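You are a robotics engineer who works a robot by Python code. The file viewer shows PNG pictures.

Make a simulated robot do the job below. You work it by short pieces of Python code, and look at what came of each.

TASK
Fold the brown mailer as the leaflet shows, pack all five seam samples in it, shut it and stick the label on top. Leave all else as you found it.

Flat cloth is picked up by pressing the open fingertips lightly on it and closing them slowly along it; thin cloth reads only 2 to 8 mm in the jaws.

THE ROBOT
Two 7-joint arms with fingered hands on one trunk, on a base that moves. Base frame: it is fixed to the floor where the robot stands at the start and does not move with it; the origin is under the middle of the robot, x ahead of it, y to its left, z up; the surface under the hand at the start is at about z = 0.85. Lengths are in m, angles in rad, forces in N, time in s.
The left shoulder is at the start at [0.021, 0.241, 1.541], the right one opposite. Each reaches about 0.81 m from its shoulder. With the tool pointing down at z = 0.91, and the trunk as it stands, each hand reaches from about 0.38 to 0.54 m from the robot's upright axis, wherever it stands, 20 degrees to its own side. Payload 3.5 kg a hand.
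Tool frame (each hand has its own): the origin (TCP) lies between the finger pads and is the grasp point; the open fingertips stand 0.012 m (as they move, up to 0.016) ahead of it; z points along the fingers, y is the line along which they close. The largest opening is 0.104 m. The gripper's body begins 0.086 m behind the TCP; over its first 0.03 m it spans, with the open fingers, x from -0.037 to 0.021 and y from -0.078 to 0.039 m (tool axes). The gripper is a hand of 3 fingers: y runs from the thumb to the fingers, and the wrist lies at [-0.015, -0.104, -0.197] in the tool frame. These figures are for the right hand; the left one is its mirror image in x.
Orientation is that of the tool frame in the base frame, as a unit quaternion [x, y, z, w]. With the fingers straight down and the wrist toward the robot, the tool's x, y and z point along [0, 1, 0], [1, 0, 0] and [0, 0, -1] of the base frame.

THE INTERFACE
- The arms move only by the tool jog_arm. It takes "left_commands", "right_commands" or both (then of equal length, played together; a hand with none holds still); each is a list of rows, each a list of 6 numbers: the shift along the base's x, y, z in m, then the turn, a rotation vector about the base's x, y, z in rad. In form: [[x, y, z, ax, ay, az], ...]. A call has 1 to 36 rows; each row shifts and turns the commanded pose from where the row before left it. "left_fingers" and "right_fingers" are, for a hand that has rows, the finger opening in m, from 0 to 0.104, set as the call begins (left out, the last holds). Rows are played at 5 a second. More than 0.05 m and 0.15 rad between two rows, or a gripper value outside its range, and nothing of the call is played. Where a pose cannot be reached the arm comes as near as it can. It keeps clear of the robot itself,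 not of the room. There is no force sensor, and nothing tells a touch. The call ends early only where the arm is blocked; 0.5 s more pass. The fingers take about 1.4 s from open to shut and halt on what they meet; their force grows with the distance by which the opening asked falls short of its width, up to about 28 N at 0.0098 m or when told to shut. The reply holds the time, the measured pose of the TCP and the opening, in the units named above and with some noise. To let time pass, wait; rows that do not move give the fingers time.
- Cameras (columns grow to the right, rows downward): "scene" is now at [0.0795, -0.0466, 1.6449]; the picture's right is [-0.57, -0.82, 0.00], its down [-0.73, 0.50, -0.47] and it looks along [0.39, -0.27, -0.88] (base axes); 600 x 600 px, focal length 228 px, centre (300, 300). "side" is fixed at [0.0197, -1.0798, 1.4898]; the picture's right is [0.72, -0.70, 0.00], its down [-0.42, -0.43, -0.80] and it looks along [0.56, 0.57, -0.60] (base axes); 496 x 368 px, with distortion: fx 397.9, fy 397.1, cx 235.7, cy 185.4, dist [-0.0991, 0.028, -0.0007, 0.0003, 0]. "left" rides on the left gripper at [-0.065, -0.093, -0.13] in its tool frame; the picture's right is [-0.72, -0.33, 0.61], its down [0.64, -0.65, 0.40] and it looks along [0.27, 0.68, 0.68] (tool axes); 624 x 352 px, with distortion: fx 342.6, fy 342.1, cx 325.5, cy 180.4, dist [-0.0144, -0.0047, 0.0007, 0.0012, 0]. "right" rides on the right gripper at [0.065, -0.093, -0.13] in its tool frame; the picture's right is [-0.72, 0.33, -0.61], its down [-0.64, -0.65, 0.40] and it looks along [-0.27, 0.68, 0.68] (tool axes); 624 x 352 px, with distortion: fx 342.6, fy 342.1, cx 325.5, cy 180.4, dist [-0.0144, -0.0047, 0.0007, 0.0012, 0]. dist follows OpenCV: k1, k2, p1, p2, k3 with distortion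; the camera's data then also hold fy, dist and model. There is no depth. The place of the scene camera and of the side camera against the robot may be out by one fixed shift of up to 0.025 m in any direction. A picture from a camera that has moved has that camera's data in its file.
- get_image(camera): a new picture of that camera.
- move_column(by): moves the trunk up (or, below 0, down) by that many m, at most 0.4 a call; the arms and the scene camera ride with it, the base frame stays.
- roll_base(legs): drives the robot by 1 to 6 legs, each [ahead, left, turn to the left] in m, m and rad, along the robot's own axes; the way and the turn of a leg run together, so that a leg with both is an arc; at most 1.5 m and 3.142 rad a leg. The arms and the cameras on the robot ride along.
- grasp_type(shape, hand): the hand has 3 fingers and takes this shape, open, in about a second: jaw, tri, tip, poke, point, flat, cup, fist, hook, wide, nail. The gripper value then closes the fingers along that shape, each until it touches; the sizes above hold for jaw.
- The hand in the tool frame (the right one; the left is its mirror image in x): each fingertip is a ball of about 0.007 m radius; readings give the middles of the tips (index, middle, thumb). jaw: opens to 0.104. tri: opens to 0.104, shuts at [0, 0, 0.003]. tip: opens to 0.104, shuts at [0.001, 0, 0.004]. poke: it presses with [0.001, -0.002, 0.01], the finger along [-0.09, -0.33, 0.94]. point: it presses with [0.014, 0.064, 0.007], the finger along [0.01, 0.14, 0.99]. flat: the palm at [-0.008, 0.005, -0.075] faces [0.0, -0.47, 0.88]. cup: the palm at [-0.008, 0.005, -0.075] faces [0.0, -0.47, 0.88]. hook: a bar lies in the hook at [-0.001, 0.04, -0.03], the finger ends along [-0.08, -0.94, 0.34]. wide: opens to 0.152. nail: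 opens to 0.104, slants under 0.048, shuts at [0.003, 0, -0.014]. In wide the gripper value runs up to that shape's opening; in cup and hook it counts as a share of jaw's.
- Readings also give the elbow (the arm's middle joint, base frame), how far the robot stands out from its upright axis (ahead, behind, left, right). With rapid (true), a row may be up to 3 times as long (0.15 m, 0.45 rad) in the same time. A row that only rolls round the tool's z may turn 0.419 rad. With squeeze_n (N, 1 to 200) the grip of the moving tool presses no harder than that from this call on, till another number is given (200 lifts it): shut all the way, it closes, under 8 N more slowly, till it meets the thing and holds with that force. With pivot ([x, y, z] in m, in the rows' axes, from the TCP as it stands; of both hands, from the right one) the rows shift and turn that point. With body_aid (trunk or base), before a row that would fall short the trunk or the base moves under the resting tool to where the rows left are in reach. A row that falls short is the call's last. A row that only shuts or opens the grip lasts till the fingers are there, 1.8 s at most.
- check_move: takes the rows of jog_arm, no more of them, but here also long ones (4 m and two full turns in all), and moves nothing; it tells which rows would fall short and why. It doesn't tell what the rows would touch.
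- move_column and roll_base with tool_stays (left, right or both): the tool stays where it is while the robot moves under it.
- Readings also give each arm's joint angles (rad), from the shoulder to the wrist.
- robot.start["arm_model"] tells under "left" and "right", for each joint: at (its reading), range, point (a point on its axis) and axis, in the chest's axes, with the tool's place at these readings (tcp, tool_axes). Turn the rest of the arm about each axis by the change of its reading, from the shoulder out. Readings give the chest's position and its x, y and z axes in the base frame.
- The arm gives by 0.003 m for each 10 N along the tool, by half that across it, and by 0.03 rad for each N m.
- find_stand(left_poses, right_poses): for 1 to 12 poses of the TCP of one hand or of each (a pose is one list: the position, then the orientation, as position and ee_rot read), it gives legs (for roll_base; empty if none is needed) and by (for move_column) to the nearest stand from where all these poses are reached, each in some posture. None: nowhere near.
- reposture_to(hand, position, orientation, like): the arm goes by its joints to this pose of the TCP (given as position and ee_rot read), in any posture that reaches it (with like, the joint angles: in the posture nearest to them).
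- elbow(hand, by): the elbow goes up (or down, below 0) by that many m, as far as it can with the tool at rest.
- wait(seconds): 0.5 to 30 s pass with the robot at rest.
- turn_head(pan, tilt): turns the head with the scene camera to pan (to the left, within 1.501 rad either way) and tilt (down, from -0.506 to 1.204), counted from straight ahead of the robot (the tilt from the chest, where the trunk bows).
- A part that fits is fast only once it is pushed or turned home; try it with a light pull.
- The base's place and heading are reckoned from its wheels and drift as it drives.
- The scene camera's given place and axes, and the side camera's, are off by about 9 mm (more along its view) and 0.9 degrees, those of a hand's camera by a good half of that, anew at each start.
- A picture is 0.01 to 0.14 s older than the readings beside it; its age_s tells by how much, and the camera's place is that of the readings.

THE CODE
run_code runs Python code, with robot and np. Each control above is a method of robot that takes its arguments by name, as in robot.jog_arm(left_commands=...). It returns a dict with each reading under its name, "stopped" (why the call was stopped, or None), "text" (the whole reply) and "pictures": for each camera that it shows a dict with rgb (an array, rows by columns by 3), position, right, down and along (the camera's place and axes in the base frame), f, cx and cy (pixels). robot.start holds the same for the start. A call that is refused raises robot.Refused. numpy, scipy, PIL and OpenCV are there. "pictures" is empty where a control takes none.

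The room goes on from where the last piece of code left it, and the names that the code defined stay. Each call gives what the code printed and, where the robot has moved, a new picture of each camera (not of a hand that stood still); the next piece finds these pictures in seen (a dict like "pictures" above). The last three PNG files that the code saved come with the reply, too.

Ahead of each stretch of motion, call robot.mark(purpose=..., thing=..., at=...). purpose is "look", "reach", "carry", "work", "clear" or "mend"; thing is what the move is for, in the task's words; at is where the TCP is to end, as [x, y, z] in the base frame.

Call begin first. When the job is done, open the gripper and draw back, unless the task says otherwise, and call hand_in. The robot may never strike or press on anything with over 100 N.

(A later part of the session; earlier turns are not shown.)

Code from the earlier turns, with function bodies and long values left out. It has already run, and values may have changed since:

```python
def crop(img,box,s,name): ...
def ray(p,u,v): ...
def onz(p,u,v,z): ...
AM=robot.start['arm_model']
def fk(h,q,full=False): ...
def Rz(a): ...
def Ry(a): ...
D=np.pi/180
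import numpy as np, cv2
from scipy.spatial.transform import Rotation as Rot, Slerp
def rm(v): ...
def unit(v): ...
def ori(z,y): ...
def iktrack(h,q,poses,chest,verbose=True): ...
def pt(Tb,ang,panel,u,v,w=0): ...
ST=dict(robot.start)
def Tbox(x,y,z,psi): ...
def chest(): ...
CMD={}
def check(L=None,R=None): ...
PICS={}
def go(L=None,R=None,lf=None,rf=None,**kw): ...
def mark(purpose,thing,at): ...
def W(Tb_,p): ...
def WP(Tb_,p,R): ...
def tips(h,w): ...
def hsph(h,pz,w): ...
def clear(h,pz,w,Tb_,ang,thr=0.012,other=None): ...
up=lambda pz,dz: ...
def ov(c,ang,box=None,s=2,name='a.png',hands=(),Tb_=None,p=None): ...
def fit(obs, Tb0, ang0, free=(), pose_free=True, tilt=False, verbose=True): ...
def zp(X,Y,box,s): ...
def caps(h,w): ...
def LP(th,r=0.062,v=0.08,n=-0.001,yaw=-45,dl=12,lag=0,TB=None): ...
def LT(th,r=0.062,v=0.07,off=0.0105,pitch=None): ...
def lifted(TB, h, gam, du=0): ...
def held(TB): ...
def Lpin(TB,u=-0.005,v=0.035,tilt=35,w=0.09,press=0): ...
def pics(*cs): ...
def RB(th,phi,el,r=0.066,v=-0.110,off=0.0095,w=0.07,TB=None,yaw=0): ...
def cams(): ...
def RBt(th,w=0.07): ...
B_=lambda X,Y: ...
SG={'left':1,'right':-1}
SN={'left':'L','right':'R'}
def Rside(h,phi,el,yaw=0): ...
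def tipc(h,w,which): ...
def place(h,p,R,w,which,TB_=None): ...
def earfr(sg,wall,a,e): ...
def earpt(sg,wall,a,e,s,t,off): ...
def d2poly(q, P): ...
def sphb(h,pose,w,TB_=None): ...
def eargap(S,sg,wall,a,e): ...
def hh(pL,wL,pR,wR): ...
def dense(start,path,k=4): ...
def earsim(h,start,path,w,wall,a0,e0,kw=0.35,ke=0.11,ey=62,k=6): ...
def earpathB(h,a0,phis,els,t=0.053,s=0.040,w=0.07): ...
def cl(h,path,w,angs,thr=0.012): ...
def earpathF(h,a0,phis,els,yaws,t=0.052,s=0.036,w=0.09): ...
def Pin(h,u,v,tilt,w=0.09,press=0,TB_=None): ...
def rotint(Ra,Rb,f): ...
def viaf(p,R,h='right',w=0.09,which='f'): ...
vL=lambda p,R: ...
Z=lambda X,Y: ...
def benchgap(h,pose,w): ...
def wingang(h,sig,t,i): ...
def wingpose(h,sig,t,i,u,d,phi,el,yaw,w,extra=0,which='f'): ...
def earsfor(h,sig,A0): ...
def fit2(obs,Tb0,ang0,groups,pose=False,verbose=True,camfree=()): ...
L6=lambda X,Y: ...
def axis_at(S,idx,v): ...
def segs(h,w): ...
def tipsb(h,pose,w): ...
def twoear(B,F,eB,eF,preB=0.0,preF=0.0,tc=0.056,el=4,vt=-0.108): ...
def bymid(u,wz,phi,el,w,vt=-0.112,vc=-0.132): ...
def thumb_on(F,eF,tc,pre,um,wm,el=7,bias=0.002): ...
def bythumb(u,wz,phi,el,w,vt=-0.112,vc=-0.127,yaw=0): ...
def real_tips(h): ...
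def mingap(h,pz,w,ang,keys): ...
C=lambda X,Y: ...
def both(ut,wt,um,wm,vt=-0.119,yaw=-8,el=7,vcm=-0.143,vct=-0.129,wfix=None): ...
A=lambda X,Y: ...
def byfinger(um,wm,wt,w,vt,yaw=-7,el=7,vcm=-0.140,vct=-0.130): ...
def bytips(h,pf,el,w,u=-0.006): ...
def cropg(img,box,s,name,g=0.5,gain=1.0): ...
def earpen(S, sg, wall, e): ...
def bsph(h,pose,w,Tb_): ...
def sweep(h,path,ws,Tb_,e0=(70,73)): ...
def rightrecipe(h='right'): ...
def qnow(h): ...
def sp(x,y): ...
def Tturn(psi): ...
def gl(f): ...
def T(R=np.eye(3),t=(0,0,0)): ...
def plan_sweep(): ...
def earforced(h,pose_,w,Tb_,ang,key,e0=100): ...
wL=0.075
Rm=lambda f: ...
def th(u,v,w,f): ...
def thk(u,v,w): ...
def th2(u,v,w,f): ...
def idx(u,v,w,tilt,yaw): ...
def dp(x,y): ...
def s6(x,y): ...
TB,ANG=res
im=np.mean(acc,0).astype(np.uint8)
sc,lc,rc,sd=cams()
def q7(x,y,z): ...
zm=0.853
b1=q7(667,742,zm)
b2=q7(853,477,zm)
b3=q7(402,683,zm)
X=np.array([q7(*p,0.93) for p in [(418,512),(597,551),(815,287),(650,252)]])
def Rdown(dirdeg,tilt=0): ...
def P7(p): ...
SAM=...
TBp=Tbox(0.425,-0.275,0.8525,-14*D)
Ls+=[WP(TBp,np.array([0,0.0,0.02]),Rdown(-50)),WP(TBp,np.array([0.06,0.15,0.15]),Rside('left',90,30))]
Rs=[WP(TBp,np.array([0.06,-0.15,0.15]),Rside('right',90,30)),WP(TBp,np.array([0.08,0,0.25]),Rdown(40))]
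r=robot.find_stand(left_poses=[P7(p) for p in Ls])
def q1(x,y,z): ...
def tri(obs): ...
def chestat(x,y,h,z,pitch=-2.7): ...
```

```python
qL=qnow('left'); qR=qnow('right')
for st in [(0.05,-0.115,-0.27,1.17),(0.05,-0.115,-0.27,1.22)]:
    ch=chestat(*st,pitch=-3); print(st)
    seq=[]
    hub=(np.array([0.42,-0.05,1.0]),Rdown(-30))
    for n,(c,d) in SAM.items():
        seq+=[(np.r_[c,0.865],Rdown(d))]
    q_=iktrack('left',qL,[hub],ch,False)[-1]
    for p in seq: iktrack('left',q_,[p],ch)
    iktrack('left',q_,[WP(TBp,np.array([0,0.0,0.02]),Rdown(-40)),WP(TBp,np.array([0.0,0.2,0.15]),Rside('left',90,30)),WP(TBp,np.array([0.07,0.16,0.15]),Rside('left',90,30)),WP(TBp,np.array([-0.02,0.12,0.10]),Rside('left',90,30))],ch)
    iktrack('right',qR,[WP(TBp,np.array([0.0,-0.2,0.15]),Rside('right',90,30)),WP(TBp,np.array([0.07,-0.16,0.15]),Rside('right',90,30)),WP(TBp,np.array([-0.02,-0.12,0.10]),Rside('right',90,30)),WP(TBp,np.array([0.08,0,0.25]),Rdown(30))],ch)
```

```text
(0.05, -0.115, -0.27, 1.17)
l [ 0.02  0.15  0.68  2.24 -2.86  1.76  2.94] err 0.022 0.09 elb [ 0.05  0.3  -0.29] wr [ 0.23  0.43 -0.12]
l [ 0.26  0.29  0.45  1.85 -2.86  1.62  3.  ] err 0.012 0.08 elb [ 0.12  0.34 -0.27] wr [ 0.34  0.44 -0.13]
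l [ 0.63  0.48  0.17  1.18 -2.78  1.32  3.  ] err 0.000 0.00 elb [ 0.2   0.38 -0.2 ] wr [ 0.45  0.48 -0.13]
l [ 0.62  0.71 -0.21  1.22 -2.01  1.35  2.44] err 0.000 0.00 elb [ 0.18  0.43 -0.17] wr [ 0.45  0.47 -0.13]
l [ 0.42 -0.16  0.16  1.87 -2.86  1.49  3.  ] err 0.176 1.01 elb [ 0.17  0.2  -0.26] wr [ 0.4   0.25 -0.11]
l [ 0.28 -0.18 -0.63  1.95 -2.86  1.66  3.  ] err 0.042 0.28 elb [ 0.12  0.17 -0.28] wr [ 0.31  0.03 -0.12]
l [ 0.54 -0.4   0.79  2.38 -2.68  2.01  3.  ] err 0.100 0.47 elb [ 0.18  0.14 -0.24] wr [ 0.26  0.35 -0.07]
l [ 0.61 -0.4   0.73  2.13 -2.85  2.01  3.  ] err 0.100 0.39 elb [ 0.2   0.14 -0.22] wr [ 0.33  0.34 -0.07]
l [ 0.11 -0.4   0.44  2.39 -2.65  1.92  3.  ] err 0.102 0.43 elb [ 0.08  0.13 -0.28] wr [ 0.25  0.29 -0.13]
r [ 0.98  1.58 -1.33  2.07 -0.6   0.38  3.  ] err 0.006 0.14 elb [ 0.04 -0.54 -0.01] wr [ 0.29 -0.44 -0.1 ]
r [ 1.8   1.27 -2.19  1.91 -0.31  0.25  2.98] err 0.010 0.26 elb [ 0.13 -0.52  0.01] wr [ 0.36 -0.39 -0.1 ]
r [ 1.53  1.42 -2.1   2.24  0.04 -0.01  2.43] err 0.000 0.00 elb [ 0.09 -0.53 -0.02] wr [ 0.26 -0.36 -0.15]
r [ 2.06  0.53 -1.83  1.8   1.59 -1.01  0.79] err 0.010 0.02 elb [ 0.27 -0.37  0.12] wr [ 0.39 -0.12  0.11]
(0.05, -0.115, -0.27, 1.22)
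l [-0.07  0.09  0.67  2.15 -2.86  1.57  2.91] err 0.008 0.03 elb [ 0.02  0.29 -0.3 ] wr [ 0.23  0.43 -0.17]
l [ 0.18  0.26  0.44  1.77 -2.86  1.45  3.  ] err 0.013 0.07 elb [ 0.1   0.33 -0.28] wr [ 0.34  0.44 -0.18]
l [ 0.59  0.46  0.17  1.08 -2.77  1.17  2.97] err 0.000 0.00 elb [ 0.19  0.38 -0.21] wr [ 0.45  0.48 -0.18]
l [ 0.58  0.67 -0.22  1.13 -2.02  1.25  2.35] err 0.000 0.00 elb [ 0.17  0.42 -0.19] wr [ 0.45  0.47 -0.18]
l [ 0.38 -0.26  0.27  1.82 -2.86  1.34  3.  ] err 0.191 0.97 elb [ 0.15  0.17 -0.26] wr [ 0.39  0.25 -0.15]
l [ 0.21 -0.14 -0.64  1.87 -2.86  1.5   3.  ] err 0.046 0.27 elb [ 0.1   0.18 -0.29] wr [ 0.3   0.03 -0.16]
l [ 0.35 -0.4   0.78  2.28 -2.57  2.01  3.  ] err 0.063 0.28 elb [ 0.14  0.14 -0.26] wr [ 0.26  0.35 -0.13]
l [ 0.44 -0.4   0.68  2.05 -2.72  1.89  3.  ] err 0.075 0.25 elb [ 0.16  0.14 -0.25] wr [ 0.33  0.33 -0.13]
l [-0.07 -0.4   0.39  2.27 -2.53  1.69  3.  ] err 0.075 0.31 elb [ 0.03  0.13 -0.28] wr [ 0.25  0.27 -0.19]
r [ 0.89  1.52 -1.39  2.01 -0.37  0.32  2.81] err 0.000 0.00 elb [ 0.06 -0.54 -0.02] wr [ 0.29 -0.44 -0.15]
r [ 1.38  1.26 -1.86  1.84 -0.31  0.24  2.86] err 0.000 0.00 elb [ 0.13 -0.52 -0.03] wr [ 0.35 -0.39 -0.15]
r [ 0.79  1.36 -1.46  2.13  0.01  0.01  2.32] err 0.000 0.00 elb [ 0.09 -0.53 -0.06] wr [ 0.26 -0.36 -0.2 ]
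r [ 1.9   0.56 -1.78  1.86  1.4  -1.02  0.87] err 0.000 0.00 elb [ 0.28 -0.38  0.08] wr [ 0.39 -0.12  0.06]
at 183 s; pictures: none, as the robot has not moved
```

```python
print(robot.start['left_joint angles'],robot.start['right_joint angles'])
qL0=np.array([0.2,0.3,0,1.8,0.2,-1.2,0.0]); qR0=qL0.copy()
def flap_pose(h,Tb_,al,th,r,d,w,phi,el,yaw,Bang=91,gap=0.0):
    a=dict(B=Bang,lid=180-al-Bang); key='d'+SN[h]; a[key]=th
    p=pt(Tb_,a,key,0.156+r,SG[h]*(0.1085+d),-0.0025-0.007-gap)
    R=Tb_[:3,:3]@Rside(h,phi,el,yaw)
    return (p-R@tipc(h,w,'f'),R)
for st in [(0.055,-0.11,-0.27,1.2)]:
    ch=chestat(*st,pitch=-3); print(st)
    hub=(np.array([0.42,-0.05,1.0]),Rdown(-30))
    q_=iktrack('left',qL0,[hub],ch,False)[-1]
    for n,(c,d) in SAM.items(): iktrack('left',q_,[(np.r_[c,0.865],Rdown(d))],ch)
    iktrack('left',q_,[WP(TBp,np.array([0,0.0,0.02]),Rdown(-40))],ch)
    for el,yaw in [(25,0),(40,-10)]:
      for h,q0 in (('left',qL0),('right',qR0)):
        ps=[flap_pose(h,TBp,al,th,0.105,d,0.06,90,el,yaw) for al,th,d in [(98,0,0.058),(78,45,0.053),(78,95,0.047),(40,95,0.047)]]
        iktrack(h,q0,ps,ch)
```

```text
[0.178, 0.068, -1.227, 1.745, -0.419, -1.518, 1.216] [-0.574, 0.73, 0.086, 1.848, 0.555, -0.623, 0.206]
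(0.055, -0.11, -0.27, 1.2)
l [-0.67  1.1   0.34  2.22  0.59 -1.1   0.88] err 0.007 0.03 elb [-0.04  0.51 -0.12] wr [ 0.22  0.42 -0.15]
l [ 0.07  0.99 -0.14  1.84  0.63 -1.19  0.65] err 0.000 0.00 elb [ 0.06  0.49 -0.17] wr [ 0.33  0.43 -0.16]
l [ 0.6   0.74 -0.29  1.17  0.68 -1.1   0.14] err 0.000 0.00 elb [ 0.17  0.44 -0.17] wr [ 0.45  0.48 -0.16]
l [ 0.61  0.79 -0.4   1.21  1.26 -1.19 -0.68] err 0.000 0.00 elb [ 0.17  0.45 -0.17] wr [ 0.45  0.47 -0.16]
l [ 0.67  0.41 -0.57  1.4   0.1  -1.58  1.1 ] err 0.000 0.00 elb [ 0.22  0.35 -0.21] wr [ 0.47  0.25 -0.16]
l [ 0.65  0.17 -1.1   1.87  0.39 -1.44  0.59] err 0.000 0.00 elb [ 0.21  0.27 -0.23] wr [ 0.3   0.02 -0.15]
l [ 0.21  0.44 -0.09  2.13  1.07 -1.14  0.92] err 0.000 0.00 elb [ 0.1   0.37 -0.26] wr [ 0.33  0.29 -0.11]
l [-0.01  0.56 -0.12  2.42  0.99 -1.03  1.1 ] err 0.000 0.00 elb [ 0.05  0.4  -0.26] wr [ 0.25  0.28 -0.11]
l [ 0.01  0.5  -0.26  2.47  0.79 -1.05  1.21] err 0.000 0.00 elb [ 0.05  0.38 -0.27] wr [ 0.24  0.24 -0.12]
l [-0.28  0.55 -0.3   2.48  0.71 -0.8   1.08] err 0.000 0.00 elb [-0.03  0.39 -0.26] wr [ 0.19  0.24 -0.17]
r [ 0.19  0.63  0.13  1.89  1.51 -1.2   0.59] err 0.000 0.00 elb [ 0.09 -0.42 -0.23] wr [ 0.35 -0.42 -0.11]
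r [-0.15  0.74  0.26  2.18  1.58 -1.05  0.66] err 0.000 0.00 elb [ 0.01 -0.45 -0.22] wr [ 0.27 -0.4  -0.11]
r [-0.2   0.75  0.18  2.31  1.46 -0.95  0.78] err 0.000 0.00 elb [ 0.01 -0.45 -0.22] wr [ 0.25 -0.37 -0.12]
r [-0.49  0.72  0.2   2.32  1.51 -0.8   0.52] err 0.000 0.00 elb [-0.06 -0.44 -0.21] wr [ 0.21 -0.37 -0.18]
l [ 0.3   0.25 -0.15  2.29  0.61 -1.52  1.06] err 0.000 0.00 elb [ 0.13  0.31 -0.27] wr [ 0.31  0.24 -0.06]
l [ 0.15  0.37 -0.25  2.51  0.54 -1.53  1.25] err 0.020 0.06 elb [ 0.09  0.34 -0.28] wr [ 0.24  0.22 -0.07]
l [ 0.17  0.3  -0.43  2.51  0.36 -1.57  1.32] err 0.031 0.08 elb [ 0.09  0.32 -0.28] wr [ 0.23  0.18 -0.08]
l [-0.19  0.37 -0.48  2.51  0.18 -1.29  1.25] err 0.051 0.12 elb [-0.01  0.34 -0.29] wr [ 0.18  0.18 -0.16]
r [ 0.24  0.56  0.12  2.13  1.06 -1.39  0.86] err 0.000 0.00 elb [ 0.11 -0.4  -0.24] wr [ 0.32 -0.36 -0.06]
r [-0.07  0.71  0.22  2.42  1.11 -1.26  1.01] err 0.000 0.00 elb [ 0.03 -0.44 -0.23] wr [ 0.24 -0.35 -0.07]
r [-0.06  0.72  0.09  2.51  0.97 -1.24  1.16] err 0.007 0.02 elb [ 0.03 -0.44 -0.23] wr [ 0.23 -0.32 -0.07]
r [-0.45  0.7   0.14  2.51  0.87 -0.99  1.02] err 0.026 0.06 elb [-0.05 -0.44 -0.22] wr [ 0.19 -0.32 -0.14]
at 183 s; pictures: none, as the robot has not moved
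```

```python
ANG.update(sR=90,tR=90,iR=90,eBR=90,eFR=90)
TBp=Tbox(0.445,-0.285,0.8525,-14*D)
def Lmid(Tb_,u,v,w,tilt,yaw):
    R=Tb_[:3,:3]@Rz(yaw*D)@Ry(-tilt*D)@Rside('left',180,90)
    return (W(Tb_,np.array([u,v,w]))-R@tips('left',wL)[1],R)
c0=TB[:3,3].copy(); ps0=np.arctan2(TB[1,0],TB[0,0])
def Tf(f): return Tbox(*(c0+(TBp[:3,3]-c0)*f),ps0+(-14*D-ps0)*f)
Rr=Rside('right',180,83); pr=np.array([-0.006,-0.117,0.0365])
fs=[0,0,0,0,0.06,0.18,0.34,0.52,0.7,0.85,0.96,1.0]
us=[0.019,0.038,0.058,0.068]+[0.0705]*8
Ls=[];Rs=[]
for k,(f,u) in enumerate(zip(fs,us)):
    Tt=Tf(f); p=Lmid(Tt,u,-0.004,0.018 if k==0 else 0.022,14,-min(k+1,4)*1.5); Ls.append(p); Rs.append(WP(Tt,pr,Rr))
    if k<5 or k==11: print(np.round(bsph('left',p,wL,Tt)[[18,39,57],:3],3).tolist(),clear('left',p,wL,Tt,ANG,0.012),'hh %.3f'%hh(p,wL,Rs[-1],0.012))
print(check(L=Ls,R=Rs))
```

```text
[[0.003, -0.004, 0.014], [0.019, -0.004, 0.018], [0.01, 0.086, 0.017]] {'base': '6(y44,z4)', 'table': '9(y44,z4)'} hh 0.048
[[0.022, -0.003, 0.018], [0.038, -0.004, 0.022], [0.032, 0.086, 0.021]] {'base': '10(y44,z4)'} hh 0.051
[[0.042, -0.003, 0.018], [0.058, -0.004, 0.022], [0.054, 0.087, 0.021]] {'base': '10(y44,z4)'} hh 0.060
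[[0.052, -0.002, 0.018], [0.068, -0.004, 0.022], [0.066, 0.087, 0.021]] {'base': '10(y44,z4)', 'B': '4(y44,z4)', 'lid': '8(y-57,z-134)', 'dL': '7(y-104,z-197)'} hh 0.064
[[0.054, -0.002, 0.018], [0.071, -0.004, 0.022], [0.069, 0.087, 0.021]] {'base': '10(y44,z4)', 'B': '1(y44,z4)', 'lid': '6(y-57,z-134)', 'dL': '5(y-104,z-197)'} hh 0.065
[[0.054, -0.002, 0.018], [0.071, -0.004, 0.022], [0.069, 0.087, 0.021]] {'base': '10(y44,z4)', 'B': '1(y44,z4)', 'lid': '6(y-57,z-134)', 'dL': '5(y-104,z-197)'} hh 0.065
check(12 rows/1): every row is in reach
True
at 183 s; pictures: scene, side
```

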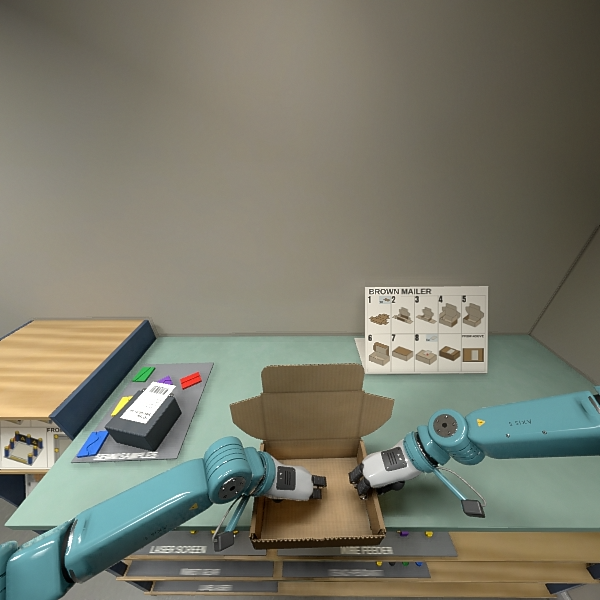

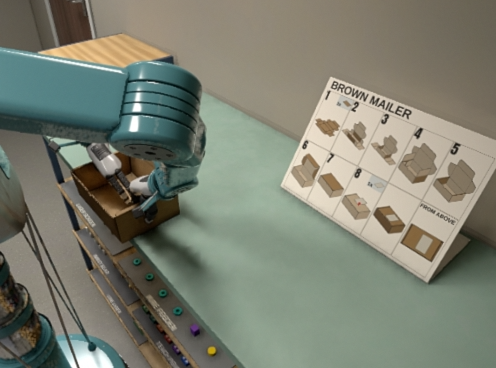

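```python
Ls=[];Rs=[]
for k,(f,u) in enumerate(zip(fs,us)):
    Tt=Tf(f); p=Lmid(Tt,u,-0.004,0.018 if k==0 else 0.022,14+min(k+1,4)*1.5,-min(k+1,4)*1.5); Ls.append(p); Rs.append(WP(Tt,pr,Rr))
print(clear('left',Ls[-1],wL,TBp,ANG,0.02))
if check(L=Ls,R=Rs):
    mark('carry','brown mailer',Rs[-1][0])
    go(L=Ls,R=Rs)
    TB=TBp.copy()
    pics('scene','left','right','side')
    ov('scene',ANG,(200,310,430,580),4.2,'s.png',(),TB)
    ov('left',ANG,None,2,'l.png',(),TB)
    ov('right',ANG,None,2,'r.png',(),TB)
    print(real_tips('left'),real_tips('right'))
```

```text
{'base': '9(y44,z4)', 'B': '1(y44,z4)', 'lid': '19(y-57,z-134)', 'eBL': '17(y-47,z-15)', 'tL': '13(y-39,z-64)', 'iL': '13(y-47,z-15)', 'dL': '19(y-57,z-134)', 'table': '11(y44,z4)'}
check(12 rows/1): every row is in reach
 l P [ 0.5159 -0.2593  0.8734] err mm [-0.8  0.8 -1.1] rot [0.001 0.006 0.002] w 0.0770 q [ 0.87  0.34 -1.08  1.01 -1.6   0.94  1.46] 
    tips [[-0.0054, 0.0453, 0.0048], [0.0111, 0.0442, 0.0034], [-0.0006, -0.0447, 0.0037]]
 r P [ 0.4119 -0.3982  0.8884] err mm [ 1.  -1.1 -0.6] rot [-0.002 -0.003  0.001] w 0.0110 q [ 1.46  0.48 -2.28  1.5  -0.32  0.19  1.56] 
    tips [[0.0046, 0.0121, 0.0028], [-0.0106, 0.0131, 0.0017], [-0.0001, -0.0063, 0.0012]]
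 t 185.9 chest z 1.3357 stopped None {"left joints allow a turn about the tool's z of": [0.873, -1.222], "right joints allow a turn about the tool's z of": [3.491, -4.887]}
[[ 0.0545 -0.0026  0.0146]
 [ 0.0696 -0.0031  0.0215]
 [ 0.0678  0.0865  0.0172]] [[-0.0093 -0.1055  0.0346]
 [ 0.0059 -0.1046  0.0358]
 [-0.0046 -0.124   0.0339]]
at 186 s; pictures: scene, right, left, side, s.png, l.png, r.png
```

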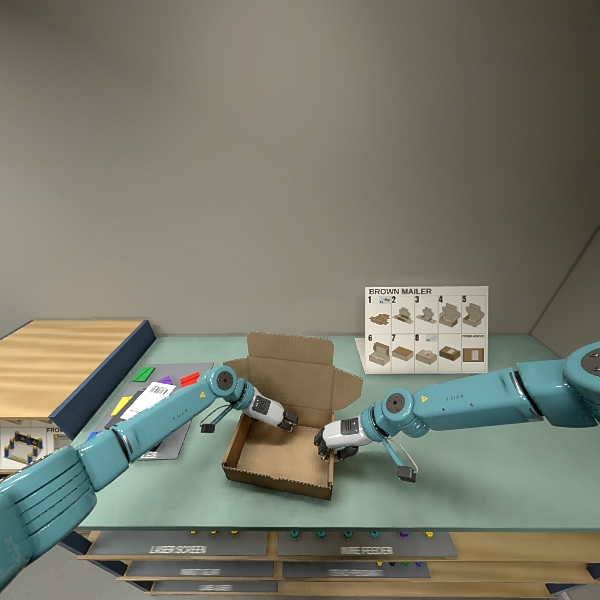

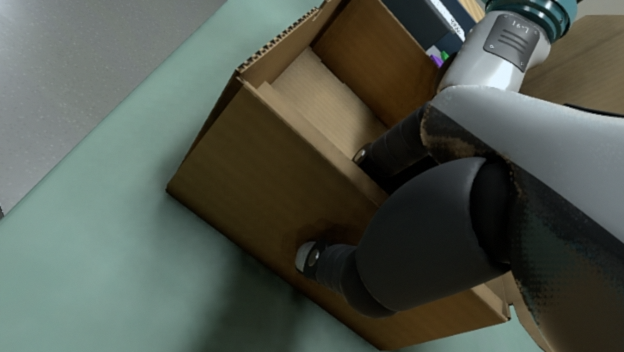

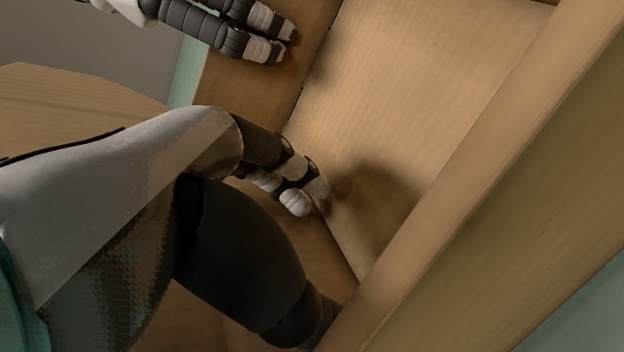

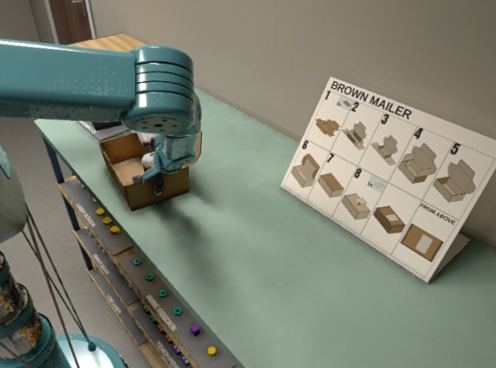

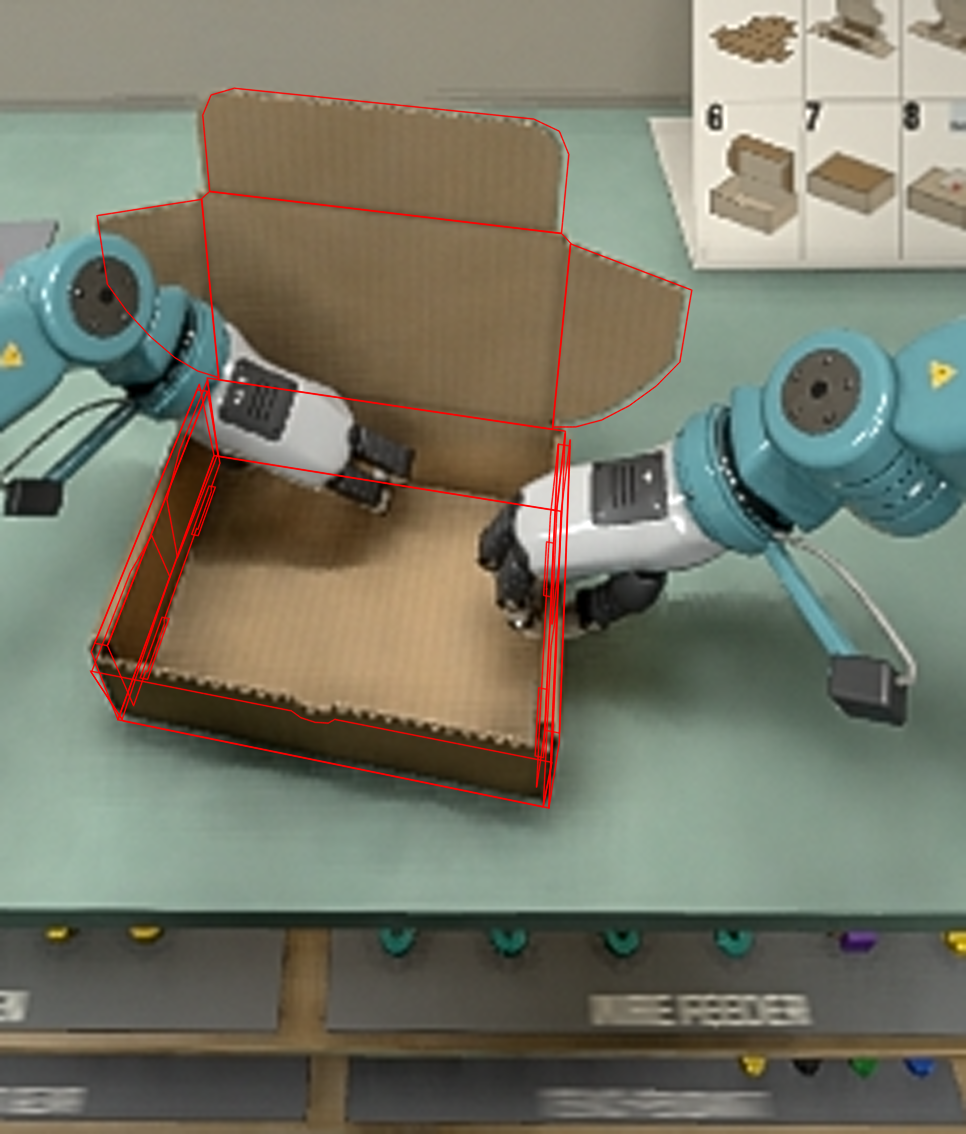

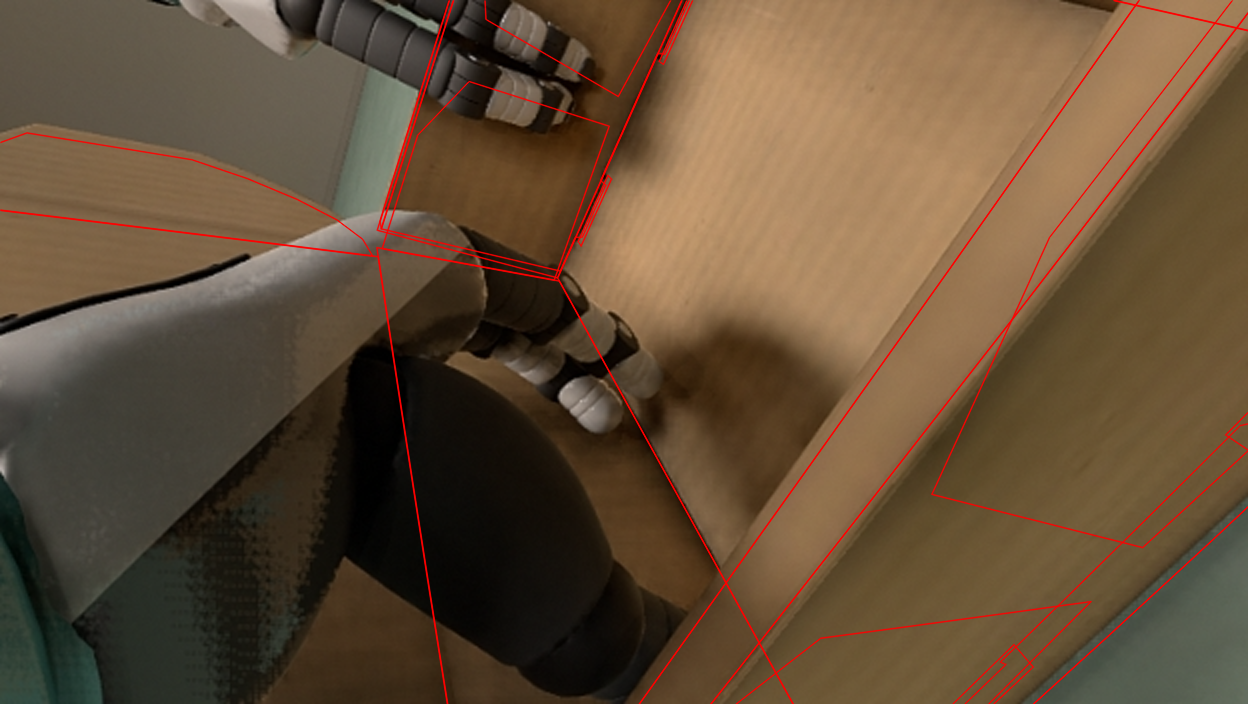

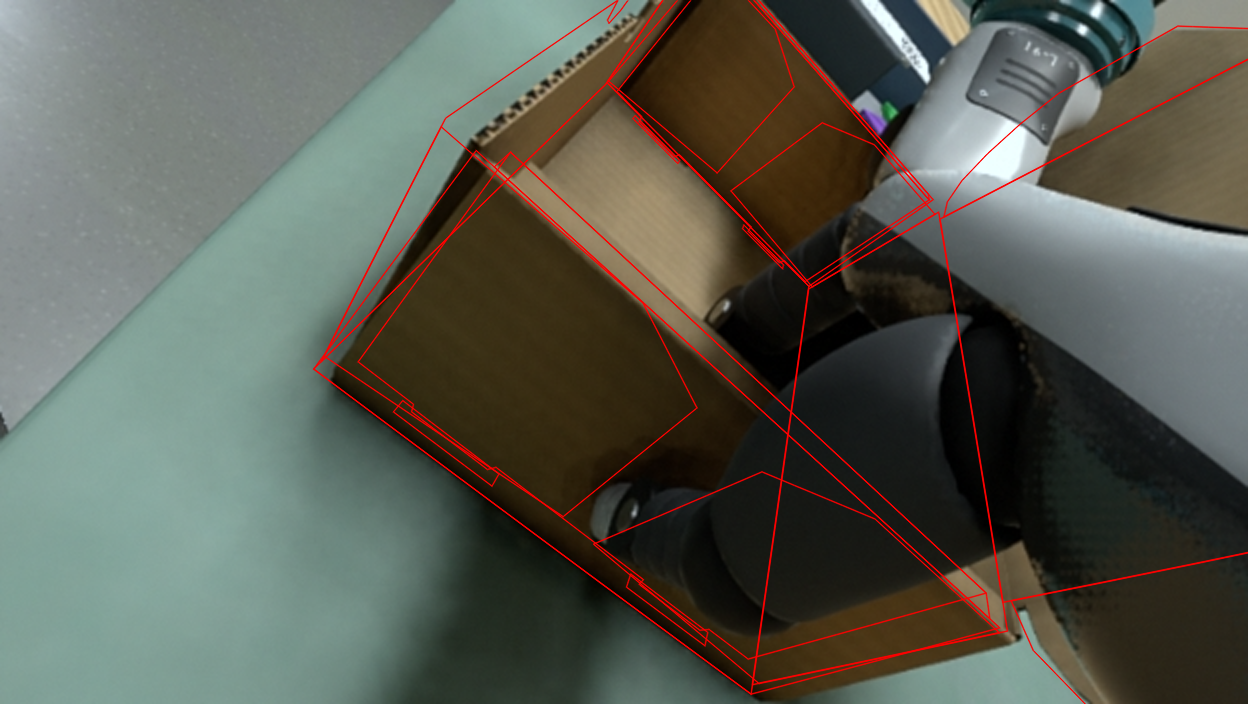

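```python
Lpn=[Lmid(TB,0.066,-0.004,0.016,18,-6),Lmid(TB,0.064,-0.004,0.0105,17,-6)]
print(np.round(tipsb('left',Lpn[-1],wL),4))
def Rf(u,v,w,el,wd=0.04):
    R=TB[:3,:3]@Rside('right',180,el); return (W(TB,np.array([u,v,w]))-R@tipc('right',wd,'f'),R)
print(np.round(tipsb('right',CMD['right'],0.04),4))
Rq=[Rf(-0.004,-0.090,0.042,83),Rf(-0.003,-0.091,0.068,82),Rf(-0.002,-0.096,0.092,80),Rf(-0.001,-0.108,0.099,78),Rf(0,-0.1135,0.096,77),Rf(0,-0.1135,0.088,77),Rf(0,-0.1135,0.082,77),Rf(0,-0.1135,0.081,77)]
for p in Rq: print(np.round(tipsb('right',p,0.04)[[0,2]],3).tolist(),clear('right',p,0.04,TB,ANG,0.008))
if check(L=Lpn,R=Rq):
    mark('reach','floor of the mailer',Lpn[-1][0])
    go(L=Lpn)
    mark('work','top of the right inner wall',Rq[-1][0])
    go(R=Rq,rf=0.04)
    print([l for l in ST['text'].split('\n') if not l.startswith(('left_','right_','chest','head ','trunk','robot','stands'))])
    print(real_tips('right'))
    pics('scene','left','right','side')
    ov('scene',ANG,(200,310,430,580),4.2,'s.png',(),TB)
    crop(PICS['left']['rgb'],(150,0,400,200),5,'l.png')
    crop(PICS['right']['rgb'],(150,20,450,300),4,'r.png')
```

```text
[[ 0.0478 -0.0023  0.0055]
 [ 0.064  -0.004   0.0105]
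 [ 0.0627  0.0866  0.0082]]
[[-0.012  -0.0897  0.0358]
 [ 0.005  -0.0897  0.0358]
 [-0.006  -0.1444  0.0301]]
[[-0.012, -0.09, 0.042], [-0.006, -0.145, 0.036]] {}
[[-0.011, -0.091, 0.068], [-0.005, -0.146, 0.061]] {}
[[-0.01, -0.096, 0.092], [-0.004, -0.15, 0.083]] {}
[[-0.01, -0.108, 0.099], [-0.004, -0.162, 0.089]] {}
[[-0.008, -0.114, 0.096], [-0.003, -0.167, 0.085]] {}
[[-0.008, -0.114, 0.088], [-0.003, -0.167, 0.077]] {'sR': '2(y26,z4)', 'tR': '0(y26,z4)', 'iR': '0(y26,z4)'}
[[-0.008, -0.114, 0.082], [-0.003, -0.167, 0.071]] {'eFR': '7(y26,z4)', 'sR': '0(y26,z4)', 'tR': '-5(y26,z4)', 'iR': '-5(y26,z4)'}
[[-0.008, -0.114, 0.081], [-0.003, -0.167, 0.07]] {'eBR': '7(y26,z4)', 'eFR': '7(y26,z4)', 'sR': '0(y26,z4)', 'tR': '-6(y26,z4)', 'iR': '-5(y26,z4)'}
check(8 rows/1): every row is in reach
 l P [ 0.5117 -0.2595  0.8656] err mm [ 1.3 -0.9  2. ] rot [-0.011  0.001  0.004] w 0.0762 q [ 0.87  0.31 -1.09  0.95 -1.57  0.97  1.44] 
    tips [[-0.0041, 0.0451, 0.0047], [0.0111, 0.0442, 0.0034], [-0.0006, -0.0447, 0.0037]]
 t 186.7 chest z 1.3358 stopped None {"left joints allow a turn about the tool's z of": [0.698, -1.222]}
 r P [ 0.4101 -0.4211  0.9368] err mm [ 1.6 -0.2  5.5] rot [ 0.003 -0.007 -0.003] w 0.0403 q [ 1.49  0.67 -2.19  1.62 -0.31  0.26  1.48] 
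    tips [[0.0064, 0.0271, 0.0046], [-0.0105, 0.026, 0.0034], [0.0, -0.0283, 0.0028]]
 t 188.4 chest z 1.3346 stopped None {"right joints allow a turn about the tool's z of": [3.316, -4.712]}
['clock: 188.4', "right joints allow a turn about the tool's z of: [3.316, -4.712]"]
[[-0.0073 -0.1131  0.086 ]
 [ 0.0096 -0.1144  0.087 ]
 [-0.001  -0.1674  0.0751]]
at 188 s; pictures: scene, right, left, side, s.png, l.png, r.png
```

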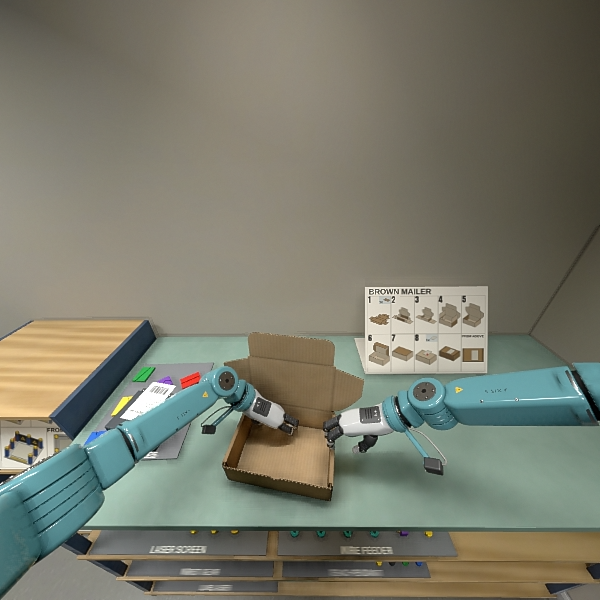

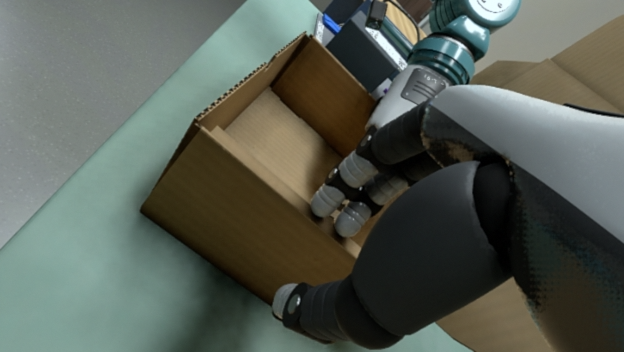

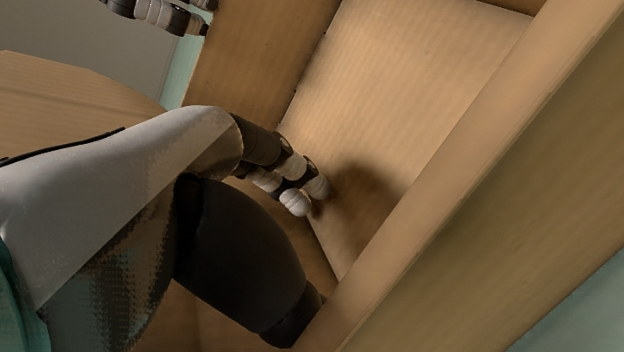

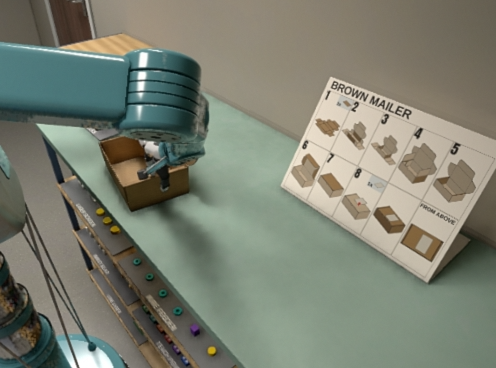

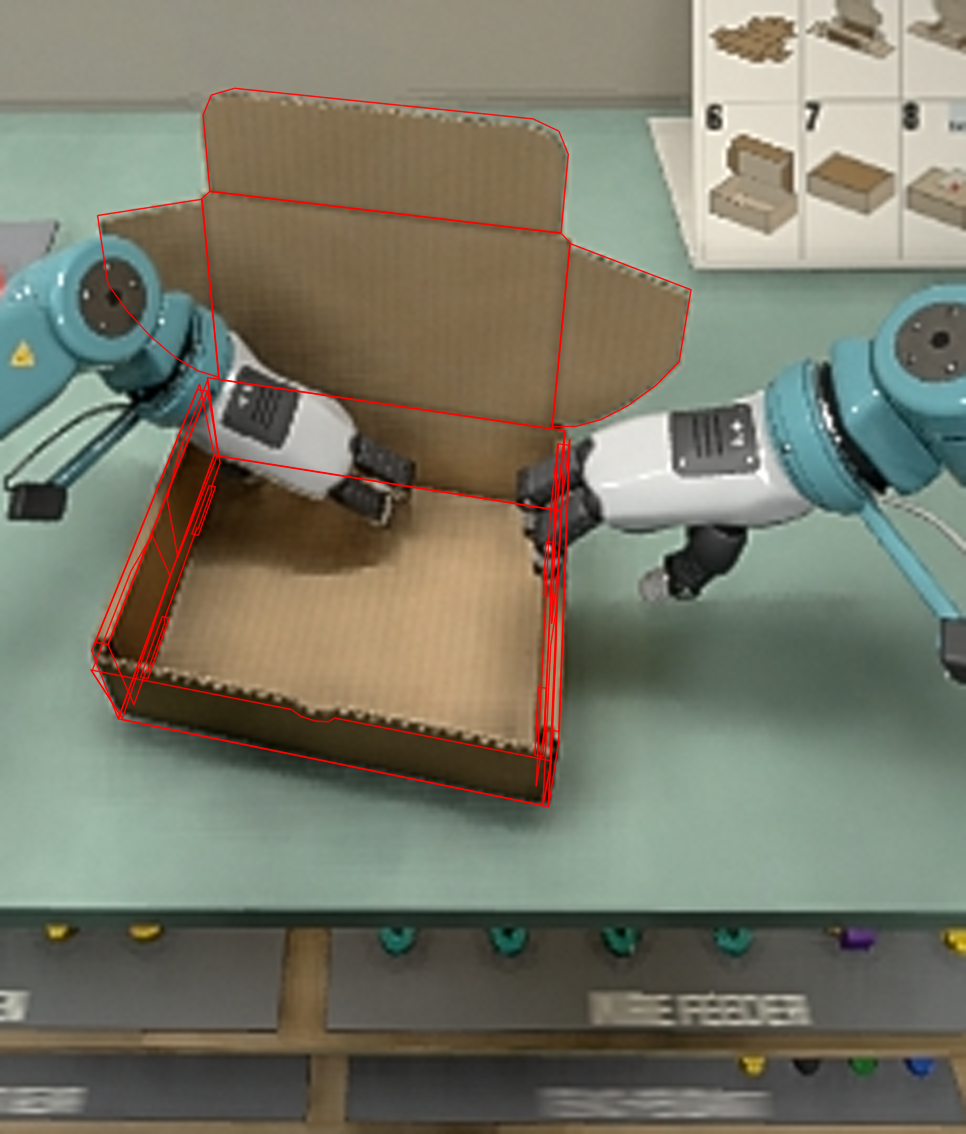

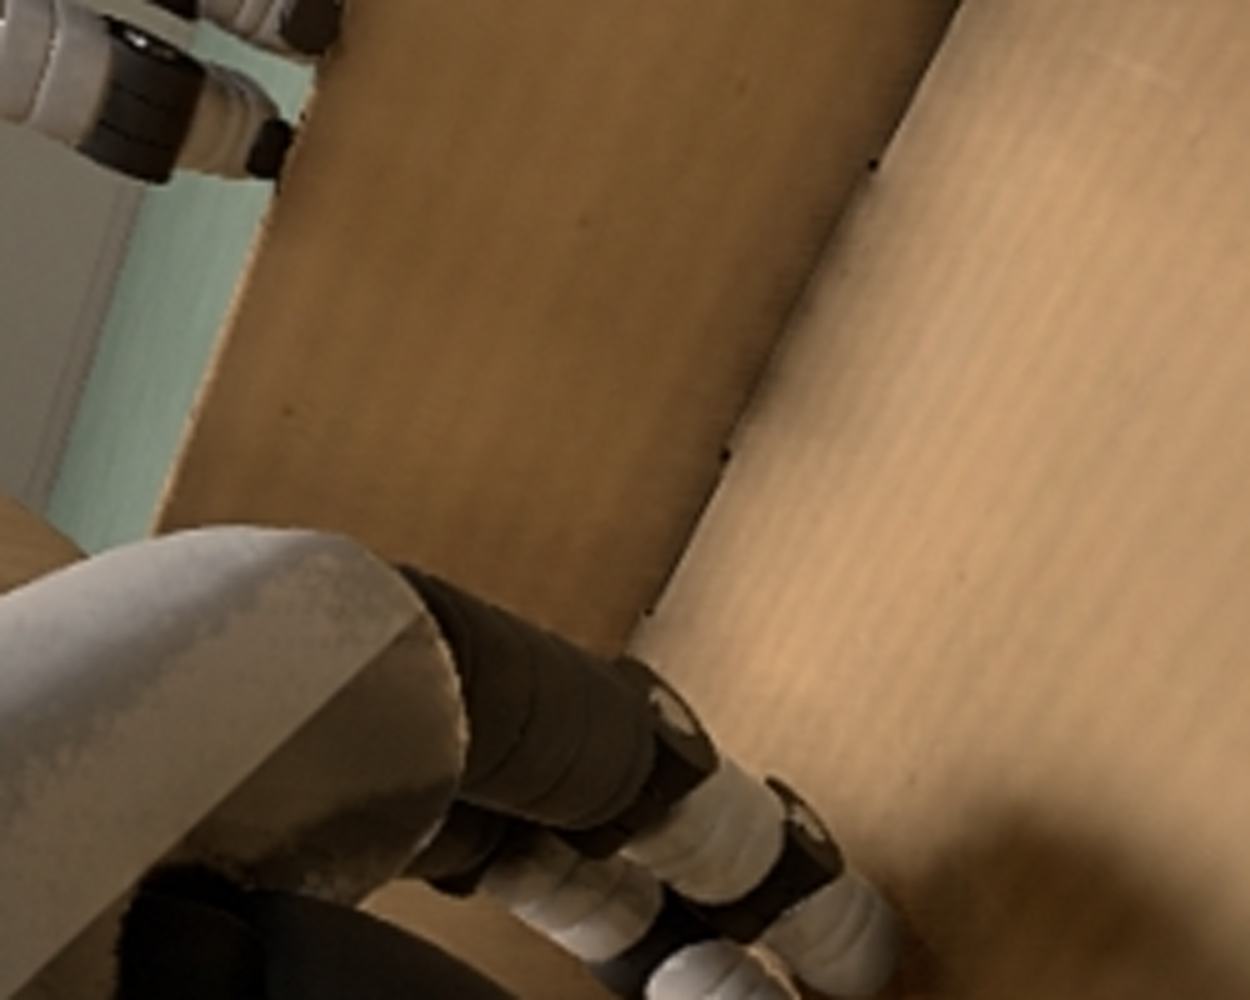

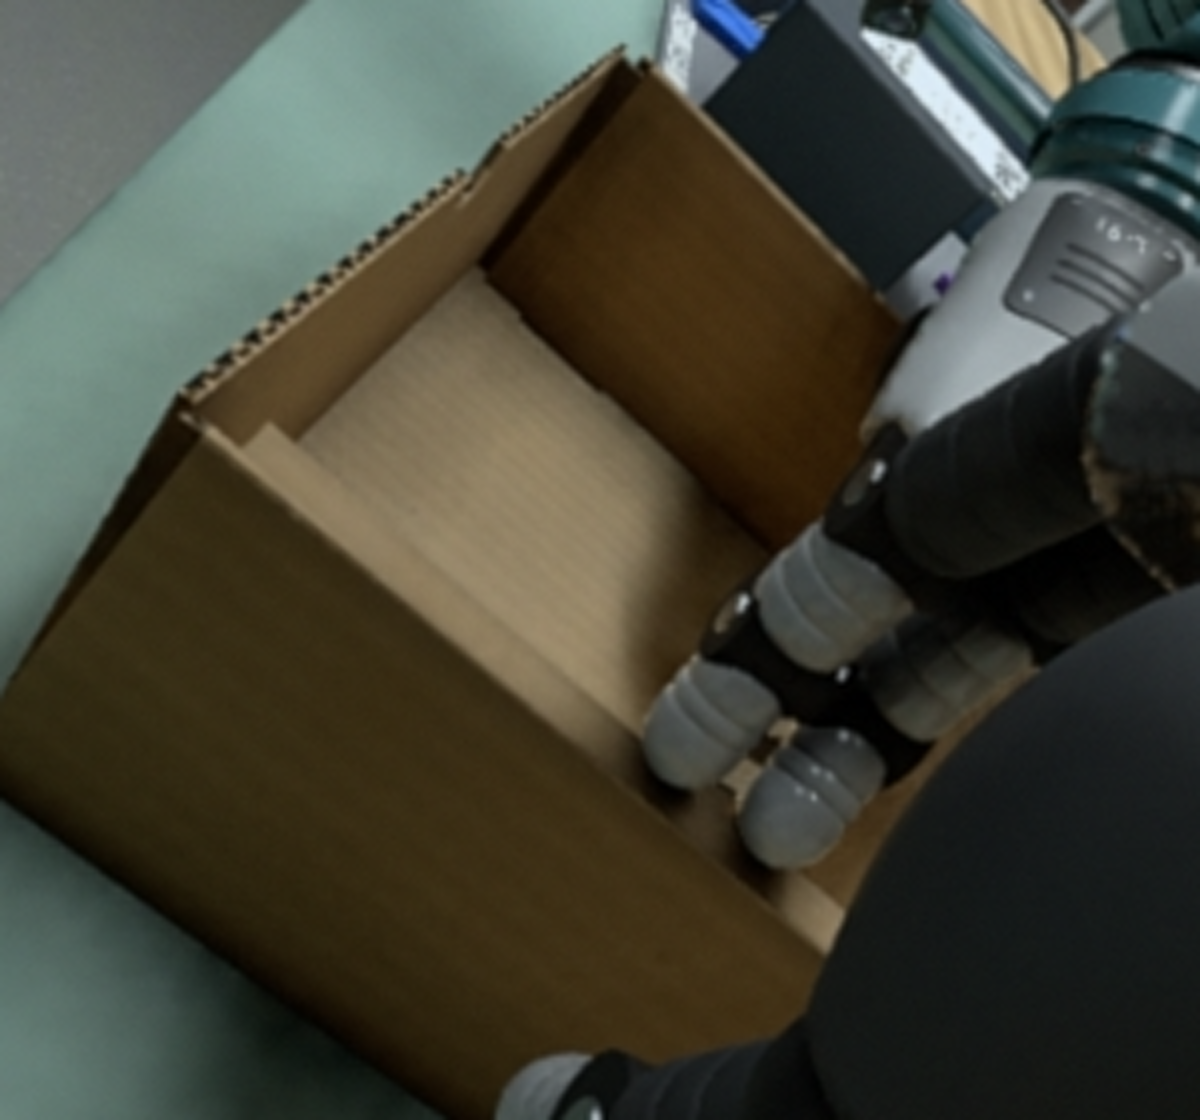

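```python
STAND=(0.055,-0.11,-0.27,1.2)
chn=chestat(*STAND,pitch=-3); chc=chest()
def tocur(p): return (chc[0]+chc[1]@(chn[1].T@(p[0]-chn[0])),chc[1]@chn[1].T@p[1])
Rrest=tocur(WP(TB,np.array([-0.02,-0.26,0.17]),Rside('right',90,25)))
Lrest=tocur((np.array([0.495,0.205,0.975]),Rdown(3)))
print(Rrest[0],Lrest[0])
Rout=[Rf(0,-0.114,0.092,77),Rf(-0.002,-0.122,0.115,75),Rf(-0.006,-0.14,0.14,72),Rf(-0.012,-0.165,0.16,69)]
Lout=[Lmid(TB,0.058,-0.006,0.025,17,-6),Lmid(TB,0.04,-0.008,0.06,16,-4),Lmid(TB,0.018,-0.004,0.095,14,0),Lmid(TB,-0.008,0.01,0.125,12,6),Lmid(TB,-0.035,0.035,0.15,10,13),Lmid(TB,-0.06,0.065,0.17,8,20)]
for p in Lout: print(clear('left',p,wL,TB,ANG,0.015))
def jl(h,q0,q1,w,n=10):
    for t in np.linspace(0,1,n+1):
        p,A_x=fk(h,q0+(q1-q0)*t); P=(chc[0]+chc[1]@p,chc[1]@A_x)
        S=hsph(h,P,w)
        print('  %.1f'%t,P[0].round(3),'z',P[1][:,2].round(2),'minz %.3f'%(S[:,2]-S[:,3]).min(),clear(h,P,w,TB,ANG,0.04))
qa=iktrack('left',qnow('left'),Lout,chc,False)[-1]; qb=iktrack('left',np.array([-0.3,0.8,0.1,2.1,0.6,-1.1,0.8]),[Lrest],chc)[-1]
print(qa.round(2)); jl('left',qa,qb,wL); qLr=qb
qa=iktrack('right',qnow('right'),Rout,chc,False)[-1]; qb=iktrack('right',np.array([-0.1,0.7,0.1,2.1,1.5,-1.1,0.6]),[Rrest],chc)[-1]
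print(qa.round(2)); jl('right',qa,qb,0.04); qRr=qb
print(check(L=Lout,R=Rout))
```

```text
[ 0.35833448 -0.65074481  1.11929587] [0.33727935 0.09856129 1.07891867]
{'base': '12(y44,z4)', 'B': '14(y44,z4)'}
{}
{}
{}
{}
{}
l [-0.43  1.    0.57  2.42  0.83 -1.58  0.72] err 0.000 0.00 elb [-0.02  0.5  -0.15] wr [ 0.22  0.4  -0.04]
[ 0.7   0.94 -0.86  2.11 -1.86  1.1   2.61]
  0.0 [ 0.386 -0.164  1.025] z [ 0.14  0.01 -0.99] minz 1.013 {}
  0.1 [ 0.383 -0.218  1.083] z [ 0.19 -0.36 -0.91] minz 1.056 {}
  0.2 [ 0.398 -0.238  1.157] z [ 0.29 -0.64 -0.72] minz 1.117 {}
  0.3 [ 0.429 -0.221  1.227] z [ 0.45 -0.75 -0.49] minz 1.178 {}
  0.4 [ 0.467 -0.172  1.274] z [ 0.64 -0.7  -0.33] minz 1.184 {}
  0.5 [ 0.501 -0.105  1.287] z [ 0.79 -0.54 -0.29] minz 1.190 {}
  0.6 [ 0.519 -0.034  1.266] z [ 0.85 -0.35 -0.4 ] minz 1.196 {}
  0.7 [0.513 0.027 1.22 ] z [ 0.78 -0.18 -0.6 ] minz 1.177 {}
  0.8 [0.479 0.069 1.163] z [ 0.57 -0.07 -0.82] minz 1.129 {}
  0.9 [0.418 0.091 1.111] z [ 0.26 -0.02 -0.96] minz 1.090 {}
  1.0 [0.337 0.099 1.079] z [-0.1   0.01 -1.  ] minz 1.064 {}
r [-0.15  0.85  0.4   1.83  1.88 -1.18  0.32] err 0.000 0.00 elb [ 0.02 -0.47 -0.19] wr [ 0.29 -0.51 -0.12]
[ 1.52  0.99 -2.07  1.82 -0.39  0.41  1.49]
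  0.0 [ 0.385 -0.467  1.007] z [ 0.09  0.35 -0.93] minz 0.986 {}
  0.1 [ 0.435 -0.433  1.047] z [ 0.22  0.48 -0.85] minz 1.022 {}
  0.2 [ 0.479 -0.427  1.081] z [ 0.33  0.55 -0.77] minz 1.053 {'lid': '15(y26,z4)', 'tuck': '12(y39,z-8)', 'dR': '17(y26,z4)'}
  0.3 [ 0.513 -0.445  1.101] z [ 0.39  0.56 -0.73] minz 1.073 {'lid': '33(y26,z4)', 'tuck': '9(y26,z4)', 'dR': '13(y-27,z3)'}
  0.4 [ 0.533 -0.475  1.105] z [ 0.41  0.56 -0.72] minz 1.078 {'dR': '24(y-27,z3)'}
  0.5 [ 0.536 -0.511  1.097] z [ 0.38  0.58 -0.73] minz 1.074 {'dR': '34(y-27,z3)'}
  0.6 [ 0.522 -0.545  1.085] z [ 0.3   0.62 -0.72] minz 1.067 {}
  0.7 [ 0.494 -0.574  1.077] z [ 0.21  0.69 -0.69] minz 1.062 {}
  0.8 [ 0.456 -0.6    1.078] z [ 0.13  0.78 -0.62] minz 1.059 {}
  0.9 [ 0.41  -0.625  1.092] z [ 0.06  0.85 -0.52] minz 1.071 {}
  1.0 [ 0.358 -0.651  1.119] z [-0.    0.91 -0.42] minz 1.098 {}
check(6 rows/1): every row is in reach
True
at 188 s; pictures: scene, side
```

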